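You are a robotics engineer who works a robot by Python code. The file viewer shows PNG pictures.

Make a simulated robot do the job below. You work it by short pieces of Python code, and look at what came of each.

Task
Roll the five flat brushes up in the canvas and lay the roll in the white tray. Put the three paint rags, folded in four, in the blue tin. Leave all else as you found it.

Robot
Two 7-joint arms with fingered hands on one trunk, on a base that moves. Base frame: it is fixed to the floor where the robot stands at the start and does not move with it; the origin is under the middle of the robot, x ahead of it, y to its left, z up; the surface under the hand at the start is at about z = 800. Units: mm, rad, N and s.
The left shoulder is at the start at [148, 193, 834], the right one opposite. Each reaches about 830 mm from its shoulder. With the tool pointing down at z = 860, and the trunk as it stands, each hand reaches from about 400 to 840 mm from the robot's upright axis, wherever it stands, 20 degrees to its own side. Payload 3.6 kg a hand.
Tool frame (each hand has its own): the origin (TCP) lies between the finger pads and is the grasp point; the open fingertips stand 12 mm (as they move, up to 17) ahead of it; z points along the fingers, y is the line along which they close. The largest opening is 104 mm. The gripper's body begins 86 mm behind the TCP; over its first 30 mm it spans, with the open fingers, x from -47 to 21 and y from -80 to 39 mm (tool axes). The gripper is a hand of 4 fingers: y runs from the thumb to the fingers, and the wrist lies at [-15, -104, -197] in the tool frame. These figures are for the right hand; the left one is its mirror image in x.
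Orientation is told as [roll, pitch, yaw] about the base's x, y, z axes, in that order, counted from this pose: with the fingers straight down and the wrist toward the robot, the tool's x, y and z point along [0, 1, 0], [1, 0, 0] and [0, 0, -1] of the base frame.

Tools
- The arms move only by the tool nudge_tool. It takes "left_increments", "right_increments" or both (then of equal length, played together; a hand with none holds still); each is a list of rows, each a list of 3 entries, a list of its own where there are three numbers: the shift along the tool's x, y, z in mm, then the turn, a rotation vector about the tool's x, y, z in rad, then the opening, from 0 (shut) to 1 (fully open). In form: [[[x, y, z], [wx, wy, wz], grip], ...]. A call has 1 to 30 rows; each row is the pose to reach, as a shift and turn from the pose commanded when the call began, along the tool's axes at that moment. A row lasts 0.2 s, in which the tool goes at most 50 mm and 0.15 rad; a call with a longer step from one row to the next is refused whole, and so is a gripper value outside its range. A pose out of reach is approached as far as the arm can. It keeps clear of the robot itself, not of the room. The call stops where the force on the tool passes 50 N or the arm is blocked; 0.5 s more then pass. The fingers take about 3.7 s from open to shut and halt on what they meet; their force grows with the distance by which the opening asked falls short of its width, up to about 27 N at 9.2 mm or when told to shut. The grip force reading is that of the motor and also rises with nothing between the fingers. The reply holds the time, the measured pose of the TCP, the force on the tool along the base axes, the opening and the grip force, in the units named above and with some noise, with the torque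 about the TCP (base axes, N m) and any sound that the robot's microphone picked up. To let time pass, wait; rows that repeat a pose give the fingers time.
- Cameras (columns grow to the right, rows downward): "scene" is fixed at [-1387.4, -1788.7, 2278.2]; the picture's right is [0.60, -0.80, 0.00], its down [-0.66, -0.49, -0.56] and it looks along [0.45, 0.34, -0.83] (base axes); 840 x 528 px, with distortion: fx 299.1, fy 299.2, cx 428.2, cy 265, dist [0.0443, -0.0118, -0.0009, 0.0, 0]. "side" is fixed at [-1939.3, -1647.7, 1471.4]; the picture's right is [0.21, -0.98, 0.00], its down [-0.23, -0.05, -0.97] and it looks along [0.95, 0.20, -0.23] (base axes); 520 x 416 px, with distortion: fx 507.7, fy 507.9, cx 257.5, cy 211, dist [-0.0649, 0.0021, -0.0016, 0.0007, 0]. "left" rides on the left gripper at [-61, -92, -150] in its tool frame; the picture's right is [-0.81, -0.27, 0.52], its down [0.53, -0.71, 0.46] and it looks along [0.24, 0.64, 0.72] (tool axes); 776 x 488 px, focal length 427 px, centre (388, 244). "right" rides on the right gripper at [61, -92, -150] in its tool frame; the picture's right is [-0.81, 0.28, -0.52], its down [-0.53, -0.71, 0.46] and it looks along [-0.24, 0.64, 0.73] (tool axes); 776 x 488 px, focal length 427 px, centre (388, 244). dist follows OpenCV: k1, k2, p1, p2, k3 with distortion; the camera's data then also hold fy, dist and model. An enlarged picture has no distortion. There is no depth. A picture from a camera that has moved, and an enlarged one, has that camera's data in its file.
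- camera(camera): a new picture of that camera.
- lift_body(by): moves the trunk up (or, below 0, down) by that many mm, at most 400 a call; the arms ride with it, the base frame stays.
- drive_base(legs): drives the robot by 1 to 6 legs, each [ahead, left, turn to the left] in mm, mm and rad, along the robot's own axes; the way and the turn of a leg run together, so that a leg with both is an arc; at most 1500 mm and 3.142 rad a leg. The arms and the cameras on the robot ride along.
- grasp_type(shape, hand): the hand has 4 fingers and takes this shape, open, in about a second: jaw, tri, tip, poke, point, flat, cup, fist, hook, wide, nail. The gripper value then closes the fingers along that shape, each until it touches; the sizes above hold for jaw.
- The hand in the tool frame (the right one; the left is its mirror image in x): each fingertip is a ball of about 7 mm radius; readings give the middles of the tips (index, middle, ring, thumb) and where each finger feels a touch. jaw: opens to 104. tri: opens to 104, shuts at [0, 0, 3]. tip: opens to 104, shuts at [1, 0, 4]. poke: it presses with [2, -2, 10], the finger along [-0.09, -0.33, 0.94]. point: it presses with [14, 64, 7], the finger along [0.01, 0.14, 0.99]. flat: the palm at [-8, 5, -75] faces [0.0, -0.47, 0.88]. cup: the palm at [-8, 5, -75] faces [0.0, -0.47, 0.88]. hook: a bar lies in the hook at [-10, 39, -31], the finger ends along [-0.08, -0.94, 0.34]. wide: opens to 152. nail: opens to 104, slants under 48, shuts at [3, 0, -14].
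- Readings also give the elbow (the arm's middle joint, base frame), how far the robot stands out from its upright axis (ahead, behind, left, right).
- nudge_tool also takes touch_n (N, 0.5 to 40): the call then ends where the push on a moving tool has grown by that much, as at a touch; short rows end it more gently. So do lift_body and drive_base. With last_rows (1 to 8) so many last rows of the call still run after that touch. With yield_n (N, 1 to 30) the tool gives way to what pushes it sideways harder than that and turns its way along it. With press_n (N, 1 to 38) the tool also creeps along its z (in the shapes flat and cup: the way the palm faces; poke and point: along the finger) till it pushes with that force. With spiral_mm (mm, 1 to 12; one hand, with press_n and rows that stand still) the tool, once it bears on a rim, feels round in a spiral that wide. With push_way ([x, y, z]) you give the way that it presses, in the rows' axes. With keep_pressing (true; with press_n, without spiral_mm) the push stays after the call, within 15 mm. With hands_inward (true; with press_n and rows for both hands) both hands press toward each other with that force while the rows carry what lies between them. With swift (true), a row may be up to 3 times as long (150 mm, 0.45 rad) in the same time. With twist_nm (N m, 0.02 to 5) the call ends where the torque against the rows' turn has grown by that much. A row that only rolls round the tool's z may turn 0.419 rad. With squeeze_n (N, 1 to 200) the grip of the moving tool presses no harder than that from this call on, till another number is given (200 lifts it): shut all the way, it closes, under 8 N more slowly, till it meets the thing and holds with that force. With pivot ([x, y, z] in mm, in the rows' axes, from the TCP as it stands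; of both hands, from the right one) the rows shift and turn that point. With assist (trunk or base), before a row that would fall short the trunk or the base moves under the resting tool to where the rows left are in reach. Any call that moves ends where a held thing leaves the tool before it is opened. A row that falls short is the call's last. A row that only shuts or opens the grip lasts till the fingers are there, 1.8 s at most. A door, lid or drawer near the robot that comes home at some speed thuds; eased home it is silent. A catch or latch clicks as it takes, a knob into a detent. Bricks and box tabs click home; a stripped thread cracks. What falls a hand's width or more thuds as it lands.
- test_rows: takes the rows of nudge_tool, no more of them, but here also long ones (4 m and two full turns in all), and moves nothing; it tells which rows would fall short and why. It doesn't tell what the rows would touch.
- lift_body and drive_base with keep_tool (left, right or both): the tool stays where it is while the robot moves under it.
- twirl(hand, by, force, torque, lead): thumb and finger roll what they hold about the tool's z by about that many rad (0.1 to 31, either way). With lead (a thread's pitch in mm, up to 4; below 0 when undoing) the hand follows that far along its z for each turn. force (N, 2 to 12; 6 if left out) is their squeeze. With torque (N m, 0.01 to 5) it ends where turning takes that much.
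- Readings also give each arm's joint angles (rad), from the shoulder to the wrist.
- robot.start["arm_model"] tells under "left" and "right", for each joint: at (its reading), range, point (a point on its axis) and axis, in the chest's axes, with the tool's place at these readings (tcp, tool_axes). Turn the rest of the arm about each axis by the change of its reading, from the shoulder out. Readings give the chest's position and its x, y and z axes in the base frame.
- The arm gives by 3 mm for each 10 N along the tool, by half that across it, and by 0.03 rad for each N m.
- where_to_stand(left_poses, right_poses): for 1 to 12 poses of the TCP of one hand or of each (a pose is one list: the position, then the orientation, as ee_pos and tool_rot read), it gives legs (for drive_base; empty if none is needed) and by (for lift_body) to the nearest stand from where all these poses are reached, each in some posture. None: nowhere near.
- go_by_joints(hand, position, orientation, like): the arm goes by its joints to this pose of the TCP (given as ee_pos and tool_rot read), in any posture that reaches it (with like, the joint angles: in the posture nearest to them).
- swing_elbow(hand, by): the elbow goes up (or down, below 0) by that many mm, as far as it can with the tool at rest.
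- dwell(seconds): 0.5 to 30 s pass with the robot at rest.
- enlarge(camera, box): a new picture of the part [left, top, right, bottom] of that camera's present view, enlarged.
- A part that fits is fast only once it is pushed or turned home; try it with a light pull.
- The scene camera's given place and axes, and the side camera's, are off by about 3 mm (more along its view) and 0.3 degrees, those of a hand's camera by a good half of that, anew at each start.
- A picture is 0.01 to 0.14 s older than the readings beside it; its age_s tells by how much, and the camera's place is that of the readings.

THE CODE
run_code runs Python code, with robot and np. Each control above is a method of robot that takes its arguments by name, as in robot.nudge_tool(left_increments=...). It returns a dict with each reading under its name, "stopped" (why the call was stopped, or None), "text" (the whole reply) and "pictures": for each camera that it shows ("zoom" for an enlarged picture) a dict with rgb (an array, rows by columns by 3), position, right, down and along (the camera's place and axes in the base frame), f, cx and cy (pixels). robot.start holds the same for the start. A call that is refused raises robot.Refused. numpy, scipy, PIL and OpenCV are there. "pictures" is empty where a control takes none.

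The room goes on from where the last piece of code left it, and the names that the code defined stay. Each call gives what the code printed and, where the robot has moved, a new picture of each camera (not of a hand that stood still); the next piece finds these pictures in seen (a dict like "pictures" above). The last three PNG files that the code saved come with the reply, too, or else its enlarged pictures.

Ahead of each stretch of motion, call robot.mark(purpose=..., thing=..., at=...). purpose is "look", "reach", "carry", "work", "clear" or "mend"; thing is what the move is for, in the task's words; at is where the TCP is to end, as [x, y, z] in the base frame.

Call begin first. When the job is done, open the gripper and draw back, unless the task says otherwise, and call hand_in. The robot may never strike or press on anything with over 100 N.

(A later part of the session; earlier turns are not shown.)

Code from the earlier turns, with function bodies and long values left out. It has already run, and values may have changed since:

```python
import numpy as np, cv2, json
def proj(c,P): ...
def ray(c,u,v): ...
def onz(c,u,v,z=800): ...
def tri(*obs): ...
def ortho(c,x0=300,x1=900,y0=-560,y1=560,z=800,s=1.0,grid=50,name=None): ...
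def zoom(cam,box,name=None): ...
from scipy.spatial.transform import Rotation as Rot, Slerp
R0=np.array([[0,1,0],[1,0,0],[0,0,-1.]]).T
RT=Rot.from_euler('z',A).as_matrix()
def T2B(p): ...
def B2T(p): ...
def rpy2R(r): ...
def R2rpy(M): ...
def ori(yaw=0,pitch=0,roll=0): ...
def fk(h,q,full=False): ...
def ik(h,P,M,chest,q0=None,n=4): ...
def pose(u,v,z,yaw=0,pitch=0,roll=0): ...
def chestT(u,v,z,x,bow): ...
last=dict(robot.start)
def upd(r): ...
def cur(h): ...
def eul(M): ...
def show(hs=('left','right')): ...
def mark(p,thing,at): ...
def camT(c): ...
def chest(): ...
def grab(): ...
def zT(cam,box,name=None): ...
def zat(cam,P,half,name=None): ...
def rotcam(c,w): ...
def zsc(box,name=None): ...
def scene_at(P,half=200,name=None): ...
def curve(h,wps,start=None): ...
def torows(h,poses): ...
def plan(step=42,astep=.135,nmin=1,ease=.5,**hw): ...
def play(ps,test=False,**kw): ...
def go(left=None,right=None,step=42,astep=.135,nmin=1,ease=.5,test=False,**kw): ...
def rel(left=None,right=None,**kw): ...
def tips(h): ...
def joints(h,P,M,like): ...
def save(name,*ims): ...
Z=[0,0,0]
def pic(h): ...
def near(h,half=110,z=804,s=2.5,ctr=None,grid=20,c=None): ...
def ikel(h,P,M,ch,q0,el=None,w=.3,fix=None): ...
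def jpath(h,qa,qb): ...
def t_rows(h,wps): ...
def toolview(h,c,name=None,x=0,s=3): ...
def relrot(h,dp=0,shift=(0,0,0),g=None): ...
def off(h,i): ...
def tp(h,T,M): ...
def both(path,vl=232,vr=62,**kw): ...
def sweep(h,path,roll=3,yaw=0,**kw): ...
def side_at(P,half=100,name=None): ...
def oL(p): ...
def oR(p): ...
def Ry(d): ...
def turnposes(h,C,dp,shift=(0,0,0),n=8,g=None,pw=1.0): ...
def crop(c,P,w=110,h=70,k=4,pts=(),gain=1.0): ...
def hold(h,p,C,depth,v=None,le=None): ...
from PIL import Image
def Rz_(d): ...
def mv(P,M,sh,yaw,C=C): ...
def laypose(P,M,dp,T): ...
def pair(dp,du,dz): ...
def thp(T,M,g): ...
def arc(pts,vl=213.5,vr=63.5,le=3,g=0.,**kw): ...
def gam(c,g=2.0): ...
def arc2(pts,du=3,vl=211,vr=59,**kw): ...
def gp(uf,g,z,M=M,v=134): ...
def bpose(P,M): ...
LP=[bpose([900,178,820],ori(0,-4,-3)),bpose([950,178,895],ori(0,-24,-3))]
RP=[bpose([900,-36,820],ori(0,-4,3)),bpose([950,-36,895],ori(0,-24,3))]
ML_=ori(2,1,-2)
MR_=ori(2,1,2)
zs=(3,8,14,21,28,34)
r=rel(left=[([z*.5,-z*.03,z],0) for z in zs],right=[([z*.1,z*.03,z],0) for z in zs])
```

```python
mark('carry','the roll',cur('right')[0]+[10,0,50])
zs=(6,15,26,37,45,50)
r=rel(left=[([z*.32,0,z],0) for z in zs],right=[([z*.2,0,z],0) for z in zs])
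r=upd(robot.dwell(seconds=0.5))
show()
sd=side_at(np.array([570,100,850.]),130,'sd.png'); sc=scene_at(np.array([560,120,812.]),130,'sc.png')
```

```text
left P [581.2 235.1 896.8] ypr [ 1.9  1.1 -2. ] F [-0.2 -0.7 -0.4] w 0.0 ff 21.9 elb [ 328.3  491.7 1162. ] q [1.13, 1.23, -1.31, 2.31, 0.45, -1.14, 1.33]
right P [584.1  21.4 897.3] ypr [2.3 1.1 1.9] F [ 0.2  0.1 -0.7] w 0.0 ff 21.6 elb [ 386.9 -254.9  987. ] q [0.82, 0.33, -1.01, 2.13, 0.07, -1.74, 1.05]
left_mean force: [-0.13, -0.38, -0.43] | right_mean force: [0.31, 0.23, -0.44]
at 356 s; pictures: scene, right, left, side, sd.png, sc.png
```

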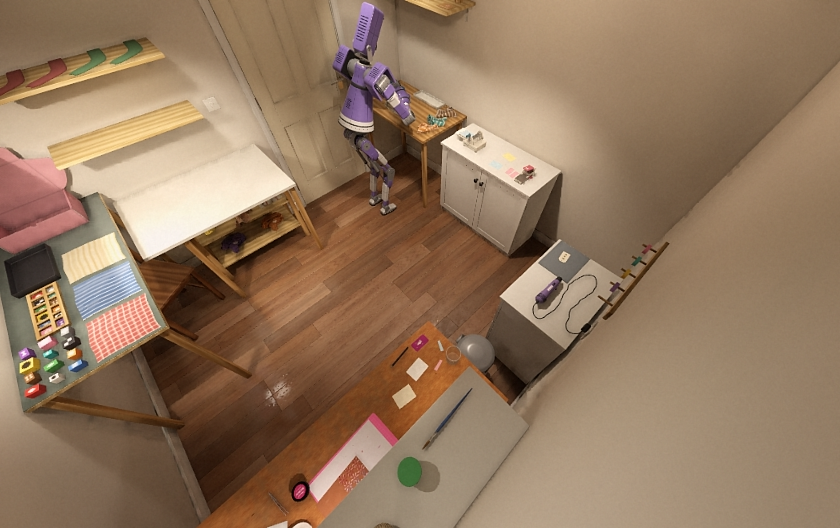

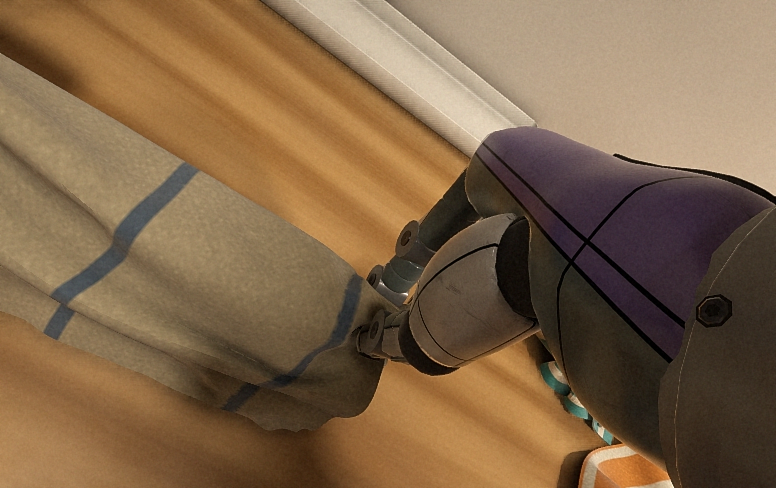

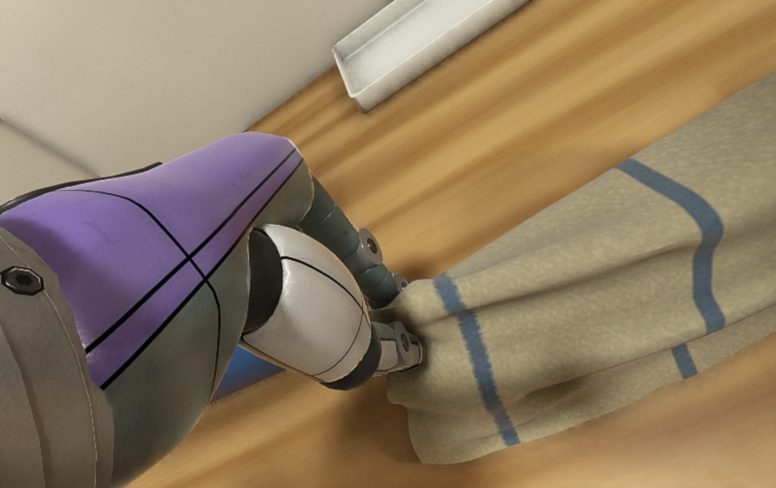

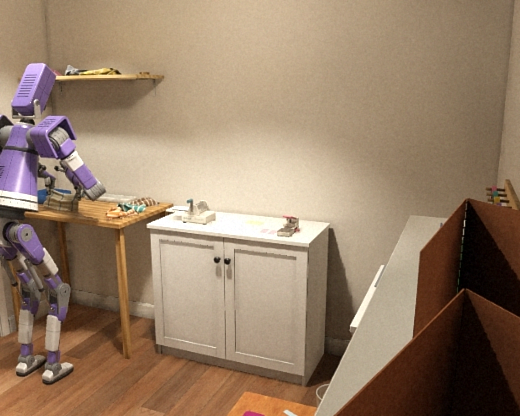

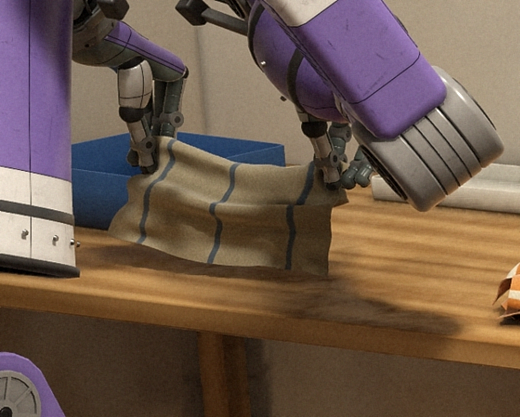

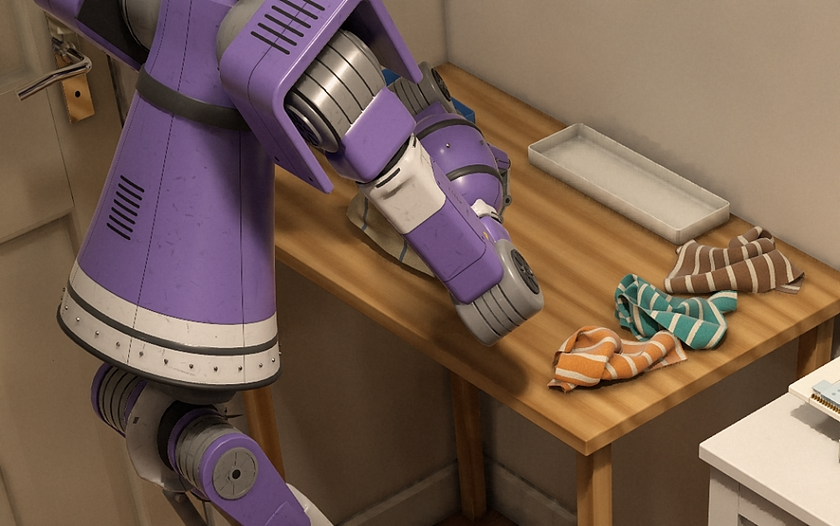

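```python
def arc3(pts,vl=235,vr=21.4,du=1,g=0.,**kw):
    return go([(np.array([p[0]-du,vl,p[1]],float),ori(2,p[2],-2),g) for p in pts],[(np.array([p[0]+du,vr,p[1]],float),ori(2,p[2],2),g) for p in pts],**kw)
mark('work','the roll',[600,21,822])
arc3([(635,912,1),(688,910,1),(692,898,1)],step=18)
arc3([(674,878,2),(645,852,3),(615,832,4),(600,821,4)],step=12)
show()
a=pic('left'); b=pic('right')
save('o.png',ortho(a,520,720,-30,290,z=808,s=2.3,grid=20),ortho(b,520,720,-30,290,z=808,s=2.3,grid=20))
sd=side_at(np.array([600,100,822.]),130,'sd.png')
```

```text
left P [599.6 234.5 820.8] ypr [ 1.9  3.9 -1.9] F [ 0.3 -0.6  0.4] w 0.0 ff 21.8 elb [ 346.3  470.6 1126. ] q [1.06, 1.09, -1.36, 2.06, 0.38, -1.01, 1.31]
right P [600.6  21.3 821.5] ypr [2.3 3.9 1.9] F [ 0.4  0.1 -0.4] w 0.0 ff 21.8 elb [ 371.4 -253.6  979. ] q [0.77, 0.32, -1.02, 1.9, 0.05, -1.5, 1.04]
left joints allow a turn about the tool's z of: [0.698, -2.094] | right joints allow a turn about the tool's z of: [1.222, -4.014]
at 361 s; pictures: scene, right, left, side, o.png, sd.png
```

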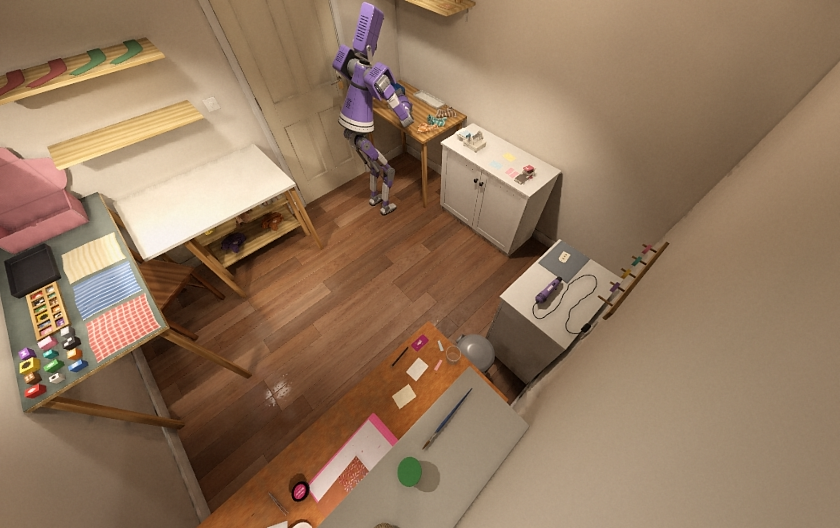

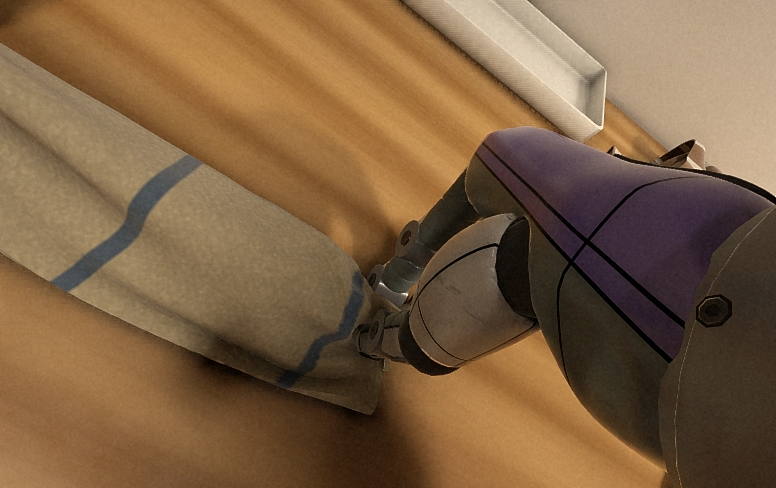

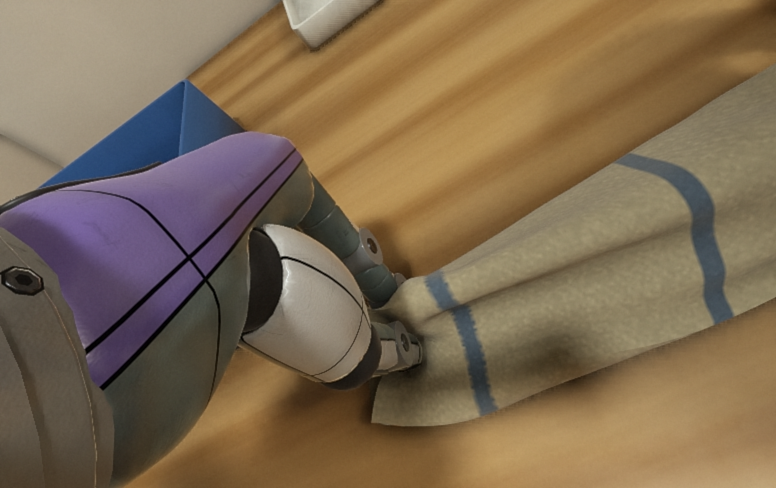

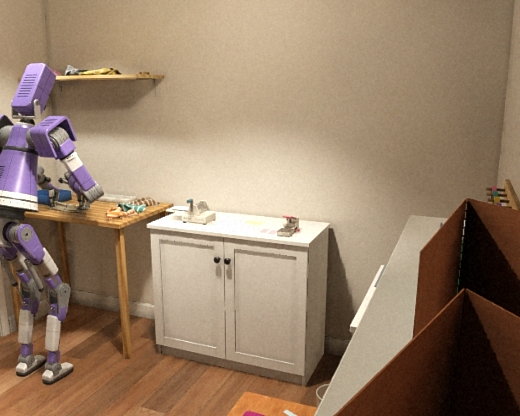

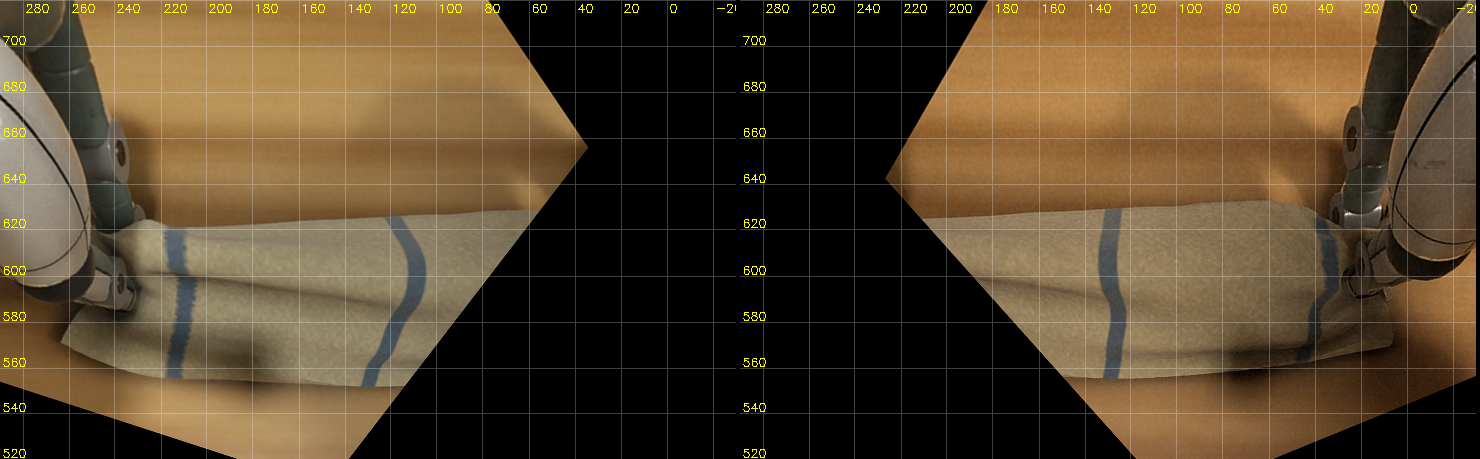

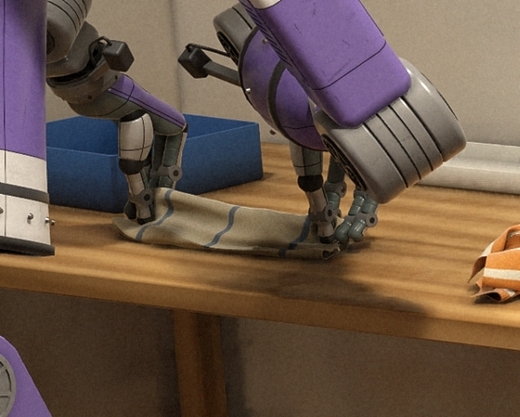

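```python
mark('work','ends of the roll',cur('right')[0]+[0,0,30])
rows=[([1,0,-3],0),([4,0,-4],.1),([9,0,-4],.22),([14,0,-3],.34),([16,0,3],.42),([14,0,18],.42),([6,0,34],.42)]
rel(left=rows,right=rows)
show()
a=pic('left'); b=pic('right')
save('o.png',ortho(a,520,680,-30,290,z=815,s=2.3,grid=20),ortho(b,520,680,-30,290,z=815,s=2.3,grid=20))
sd=side_at(np.array([590,5,812.]),40,'sd.png')
Image.fromarray(crop(sd,[590,5,812.],w=70,h=40,k=8,gain=1.5)).save('c.png')
```

```text
left P [605.7 234.3 855. ] ypr [ 1.9  3.8 -1.9] F [ 0.2 -0.5  0.1] w 42.8 ff 0.1 elb [ 347.4  475.9 1138. ] q [1.11, 1.12, -1.32, 2.12, 0.47, -1.07, 1.27]
right P [607.3  21.1 855.6] ypr [2.3 3.9 1.9] F [ 0.3 -0.4  0.2] w 41.4 ff 0.0 elb [ 383.8 -249.3  984. ] q [0.81, 0.31, -0.98, 1.96, 0.1, -1.59, 1.01]
left joints allow a turn about the tool's z of: [0.698, -1.92] | right joints allow a turn about the tool's z of: [1.047, -4.014]
at 363 s; pictures: scene, right, left, side, o.png, sd.png, c.png
```

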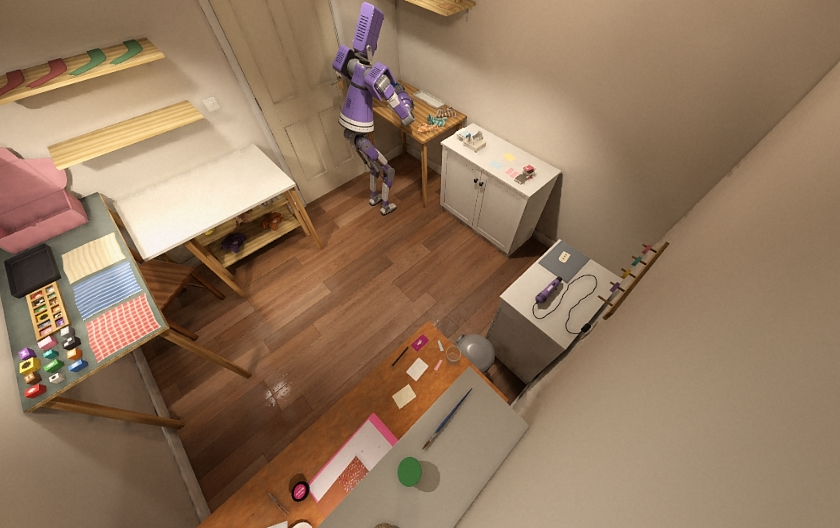

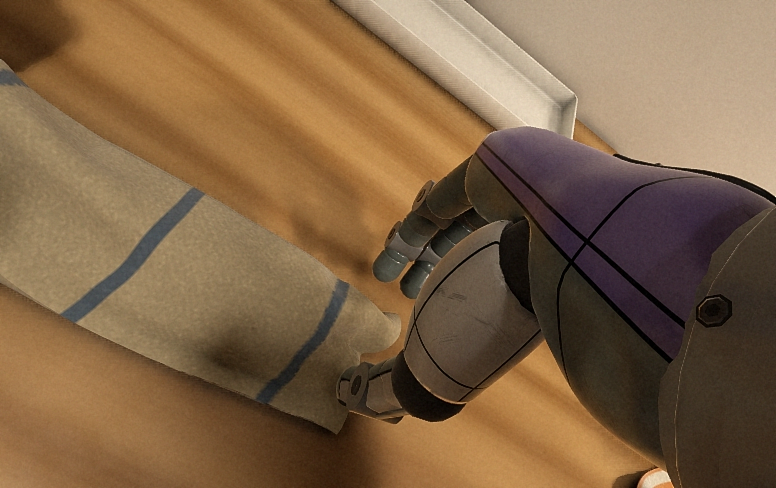

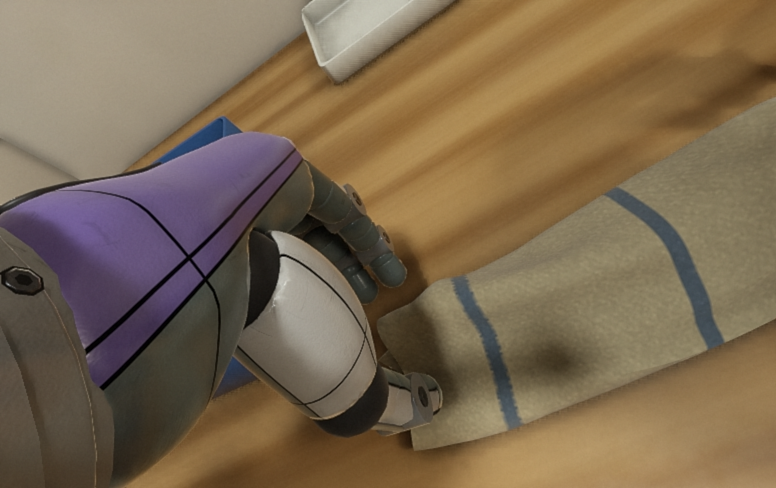

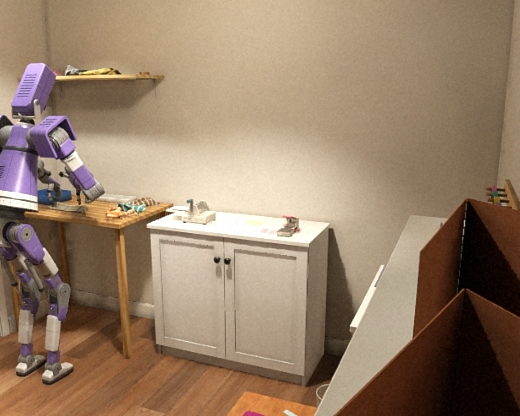

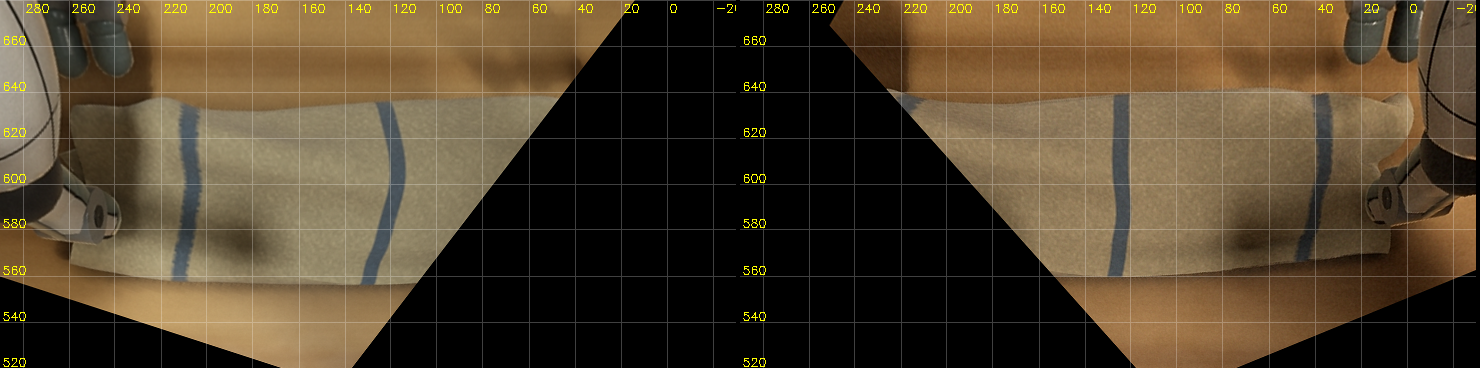

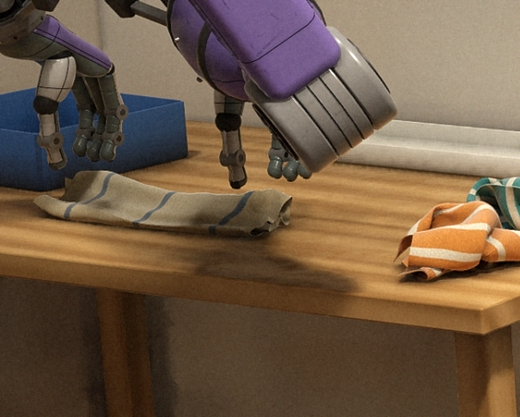

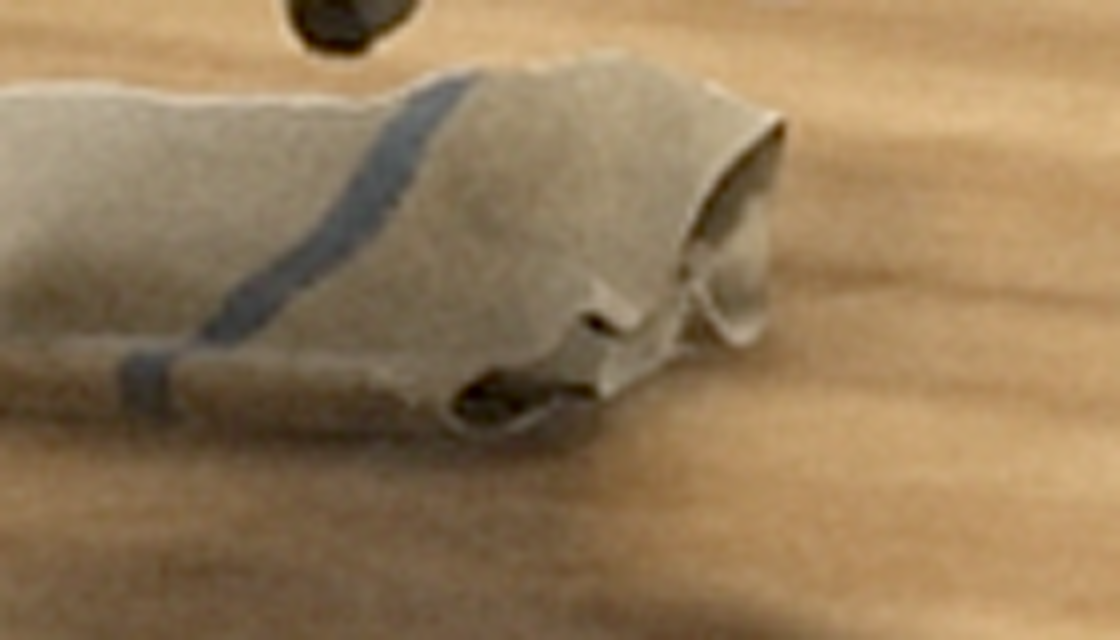

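```python
ML_=ori(1,3,-8); MR_=ori(1,3,8)
mark('reach','the roll',[612,66,815])
go([(np.array([608,210,852.]),ori(1,3,-5),.5),(np.array([609,197,836.]),ML_,.52),(np.array([609,197,816.]),ML_,.52)],
   [(np.array([612,50,852.]),ori(1,3,5),.5),(np.array([614,66,836.]),MR_,.52),(np.array([614,66,816.]),MR_,.52)],step=12)
print(B2T(last['left_force']),B2T(last['right_force']),tips('left'),tips('right'))
```

```text
[-0.3  0.4  4. ] [-0.  -1.   8.2] [[642.8 191.  812.6]
 [640.8 207.2 809.2]
 [641.5 224.8 811.8]
 [571.8 196.4 817. ]] [[647.9  73.4 813.9]
 [648.2  57.5 811.1]
 [648.7  40.2 812.4]
 [578.4  66.2 817.4]]
at 366 s; pictures: scene, right, left, side
```

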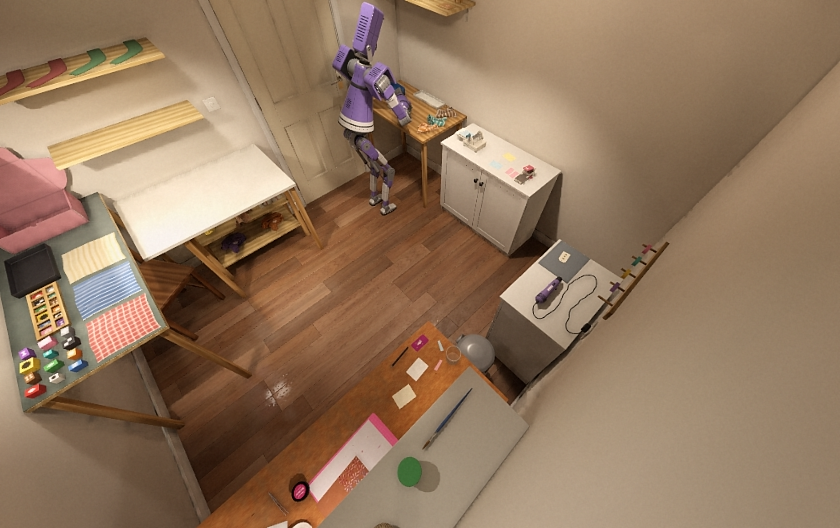

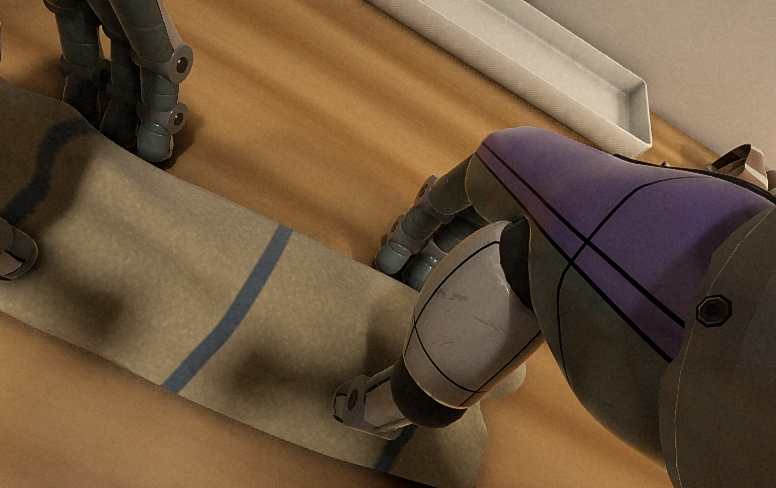

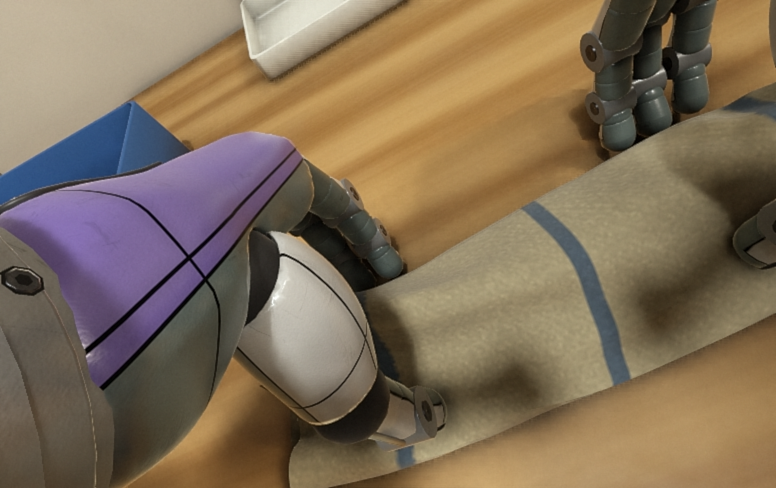

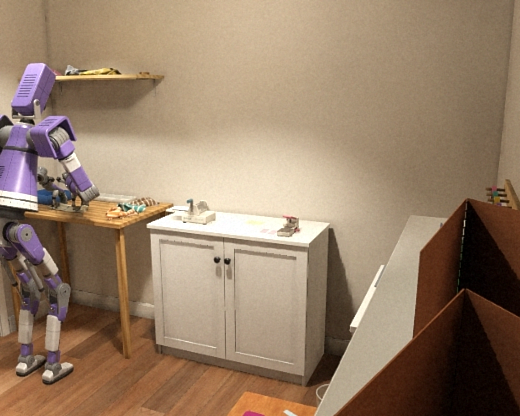

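```python
mark('work','the roll',[618,66,818])
rows=lambda dz:[([0,0,dz],.46),([2,0,dz],.38),([4,0,dz],.3),([5,0,dz],.2),([5,0,dz],0),([5,0,dz],0)]
rel(left=rows(1.6),right=rows(2.8),squeeze_n=14)
show(); print(tips('left'),tips('right'))
sd=side_at(np.array([600,100,822.]),130,'sd.png')
```

```text
left P [615.3 196.8 821.4] ypr [ 1.   3.1 -8. ] F [ 2.2 -0.3  7.1] w 18.8 ff 4.8 elb [ 358.7  458.6 1113. ] q [1.06, 1.02, -1.35, 2.01, 0.4, -0.95, 1.33]
right P [619.1  66.2 821.8] ypr [0.9 3.1 8. ] F [ 0.6 -1.2  7.8] w 0.0 ff 9.1 elb [ 377.8 -221.9  975. ] q [0.78, 0.22, -1.0, 1.78, 0.04, -1.41, 1.09]
left_mean force: [1.17, -0.31, 7.03] | left_touch: [[-4.9, 9.2, 5.9], -, [20.6, 9.2, 2.2], -] | right_mean force: [0.43, -0.99, 6.65] | right_touch: [[7.5, -3.0, -0.6], [-14.4, -2.2, 11.3], -, -] | left joints allow a turn about the tool's z of: [0.698, -2.094] | right joints allow a turn about the tool's z of: [1.222, -3.142]
[[628.7 191.  818.5]
 [632.1 207.6 815.4]
 [624.7 223.8 817.2]
 [602.1 195.4 820.5]] [[619.8  73.1 818.9]
 [620.5  54.3 815.3]
 [619.4  37.8 817.5]
 [594.2  67.9 819.3]]
at 371 s; pictures: scene, right, left, side, sd.png
```

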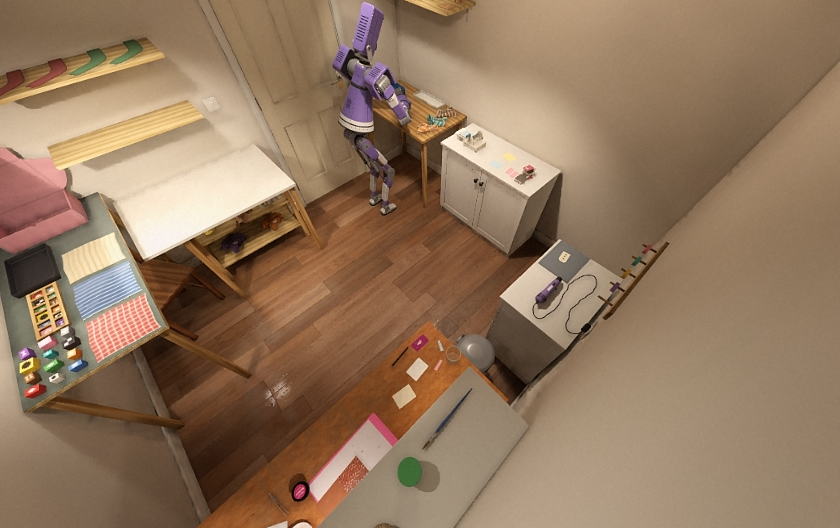

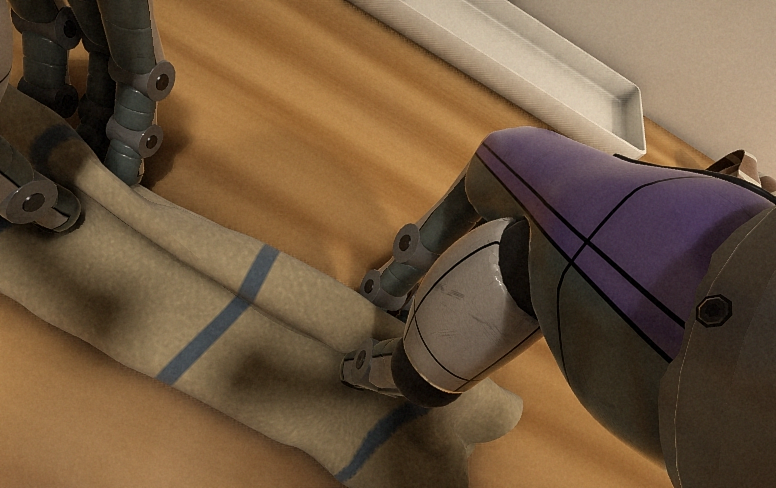

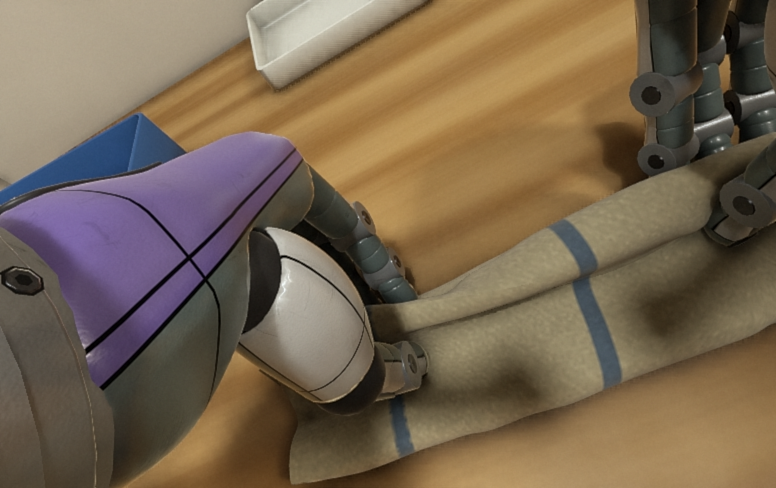

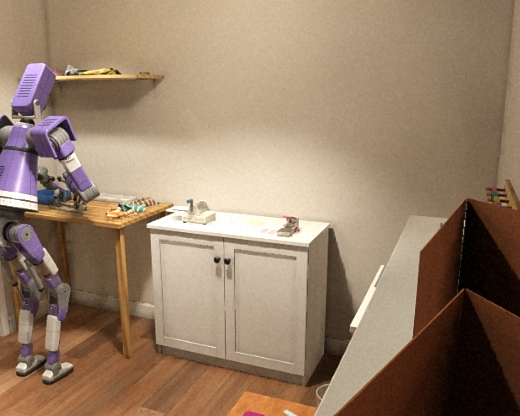

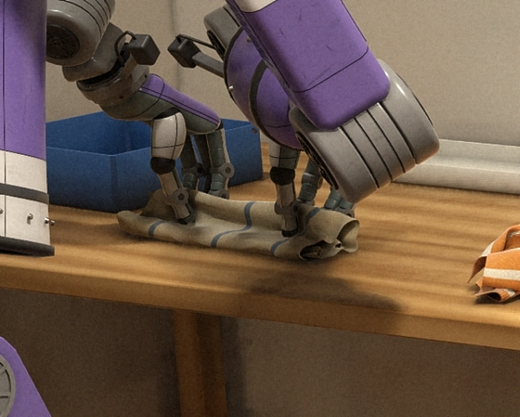

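```python
mark('work','the roll',cur('right')[0]+[0,0,20])
rows=[([0,0,z],0) for z in (3,6,10,14,18,21,21)]
rel(left=rows,right=rows,squeeze_n=18)
show(); print(tips('left'),tips('right'))
sd=side_at(np.array([600,100,822.]),130,'sd.png')
Image.fromarray(crop(sd,[600,15,822.],w=70,h=45,k=8,gain=1.5)).save('c.png')
```

```text
left P [613.7 197.6 839.1] ypr [ 1.1  3.5 -8. ] F [-0.2 -0.3 -0.1] w 8.0 ff 14.4 elb [ 358.   462.6 1121. ] q [1.08, 1.05, -1.33, 2.06, 0.45, -0.99, 1.32]
right P [619.2  66.2 839.9] ypr [0.8 3.1 7.9] F [-0.5  0.1 -0.7] w 0.0 ff 18.0 elb [ 382.8 -221.   977. ] q [0.79, 0.21, -0.99, 1.83, 0.06, -1.47, 1.08]
right_touch: [[7.1, -3.9, 3.2], [-9.9, -5.9, 2.2], -, [0.7, -12.5, 3.4]] | left joints allow a turn about the tool's z of: [0.698, -2.094] | right joints allow a turn about the tool's z of: [1.047, -3.84]
[[623.2 191.1 836.8]
 [622.2 207.9 834.7]
 [619.  224.3 835.1]
 [606.9 196.5 838.6]] [[619.9  73.1 837. ]
 [617.8  56.3 834.8]
 [619.4  37.8 835.7]
 [601.5  67.  838.8]]
at 375 s; pictures: scene, right, left, side, sd.png, c.png
```

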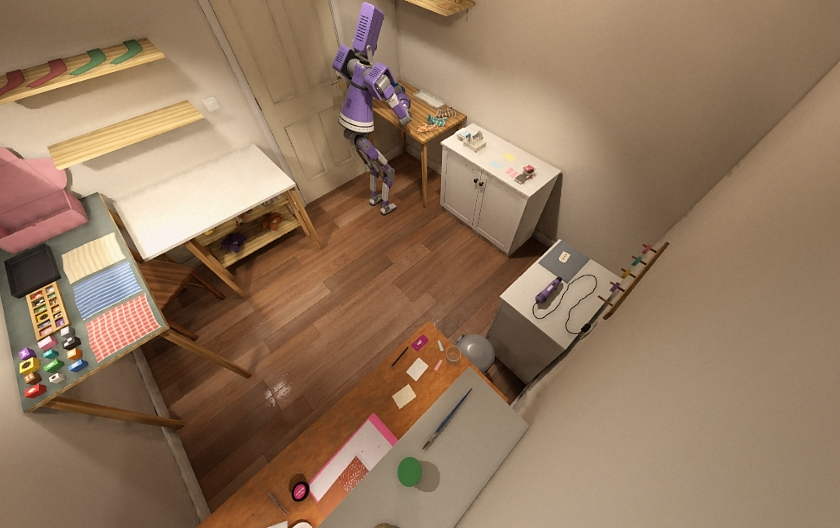

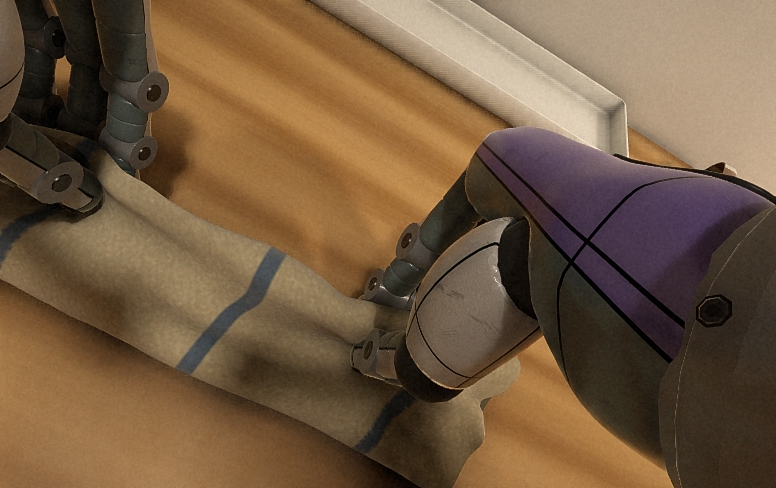

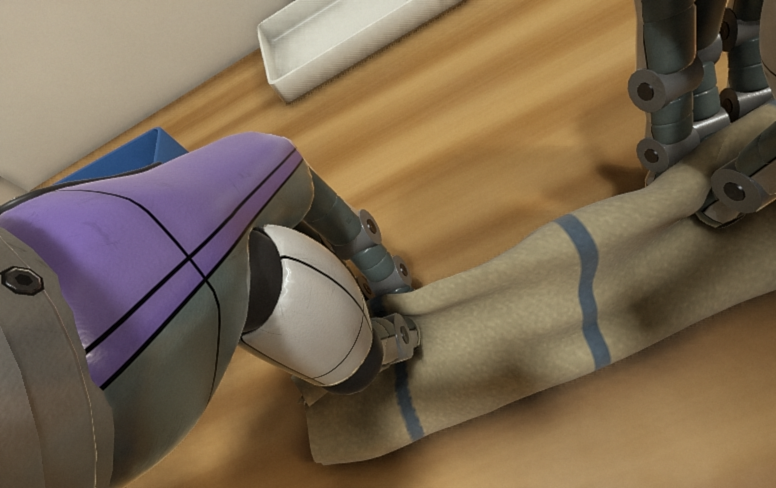

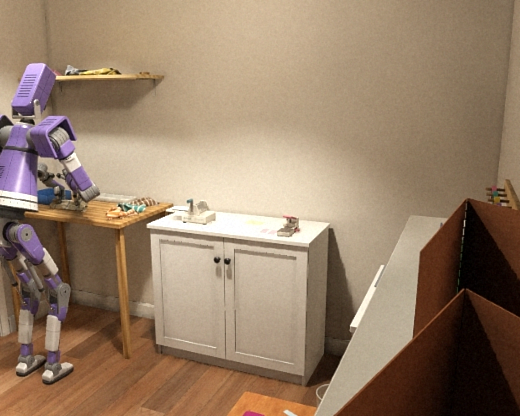

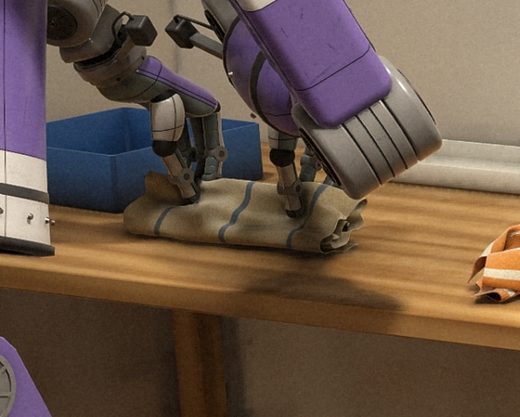

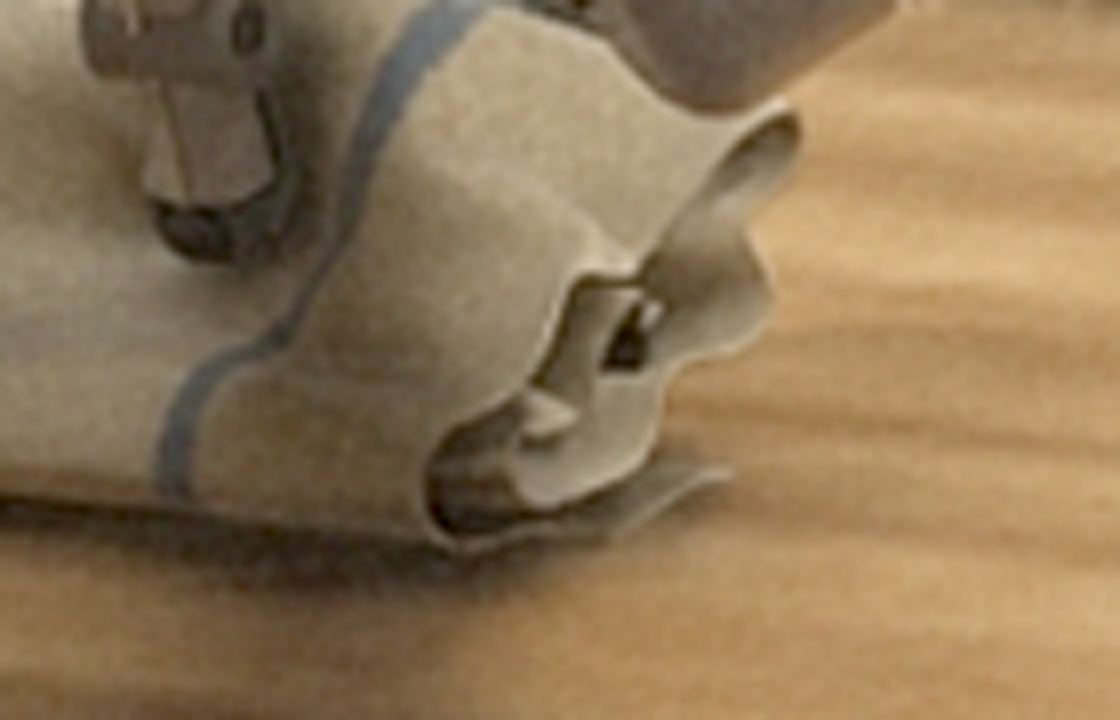

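```python
r=upd(robot.dwell(seconds=1.0))
show()
a=pic('left'); b=pic('right')
save('o.png',ortho(a,520,680,-30,290,z=825,s=2.3,grid=20),ortho(b,520,680,-30,290,z=825,s=2.3,grid=20))
# profile of the middle stripe from the two hand cameras
def stripe(c,box):
    im=c['rgb'].astype(float); m=(im[...,2]>im[...,0]*0.98)&(im[...,2]>50)
    x0,y0,x1,y1=box; pts=[]
    for y in range(y0,y1):
        xs=np.nonzero(m[y,x0:x1])[0]
        if len(xs)>4: pts.append((xs.mean()+x0,y))
    return np.array(pts)
pl=stripe(a,(540,205,630,380)); pr=stripe(b,(165,240,300,385)); print(len(pl),len(pr))
```

```text
left P [613.6 197.4 838.7] ypr [ 1.1  3.5 -8. ] F [-0.4 -1.2  0.5] w 0.4 ff 18.1 elb [ 358.   462.6 1120. ] q [1.08, 1.05, -1.33, 2.06, 0.45, -0.99, 1.32]
right P [618.9  66.4 839.4] ypr [0.8 3.2 7.9] F [ 0.3  0.5 -0.4] w 0.0 ff 8.3 elb [ 381.6 -220.2  977. ] q [0.79, 0.21, -0.99, 1.83, 0.06, -1.47, 1.08]
left_mean force: [-0.42, -1.2, 0.39] | right_mean force: [0.47, 0.55, -0.61] | right_touch: [[6.9, -4.0, -1.9], -, -, [1.7, -11.3, -4.5]]
148 112
at 379 s; pictures: scene, side, o.png
```

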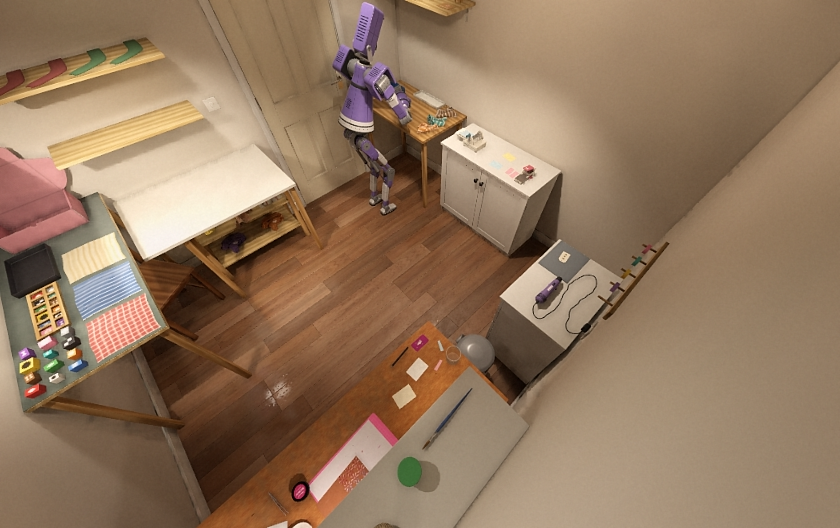

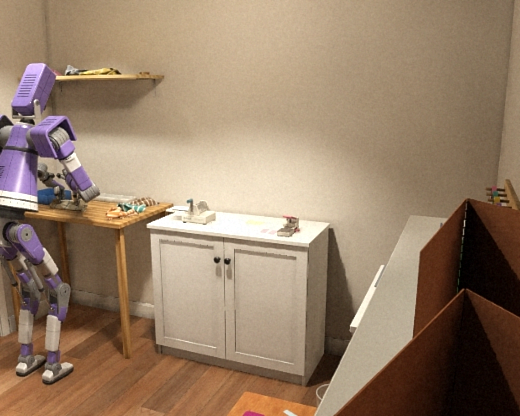

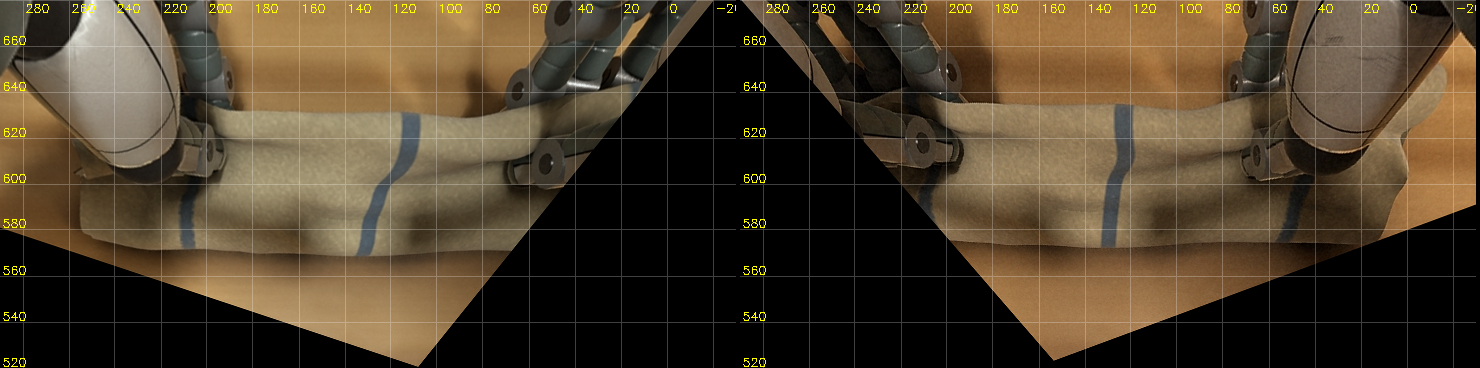

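```python
mark('work','the roll',cur('right')[0]+[-4,0,14])
rows=[([-z*.3,0,z],0) for z in (3,7,11,14,14,14,14)]
rel(left=rows,right=rows)
show()
sd=side_at(np.array([600,100,822.]),130,'sd.png')
Image.fromarray(crop(sd,[600,15,828.],w=70,h=50,k=8,gain=1.5)).save('c.png')
```

```text
left P [609.5 197.7 852.9] ypr [ 1.1  3.5 -7.9] F [ 0.1 -0.7 -0.1] w 0.4 ff 17.7 elb [ 355.1  467.1 1127. ] q [1.1, 1.07, -1.32, 2.11, 0.47, -1.02, 1.32]
right P [614.4  66.4 853.4] ypr [0.8 3.1 7.9] F [ 0.4 -0.2 -0.4] w 0.0 ff 8.0 elb [ 386.1 -222.5  979. ] q [0.81, 0.22, -1.0, 1.87, 0.07, -1.52, 1.09]
left_mean force: [0.03, -0.55, -0.19] | right_mean force: [0.29, -0.31, -0.48] | right_touch: [[7.8, -4.6, -2.0], -, -, [1.5, -11.3, -5.1]] | left joints allow a turn about the tool's z of: [0.698, -1.92] | right joints allow a turn about the tool's z of: [1.047, -3.84]
at 380 s; pictures: scene, right, left, side, sd.png, c.png
```

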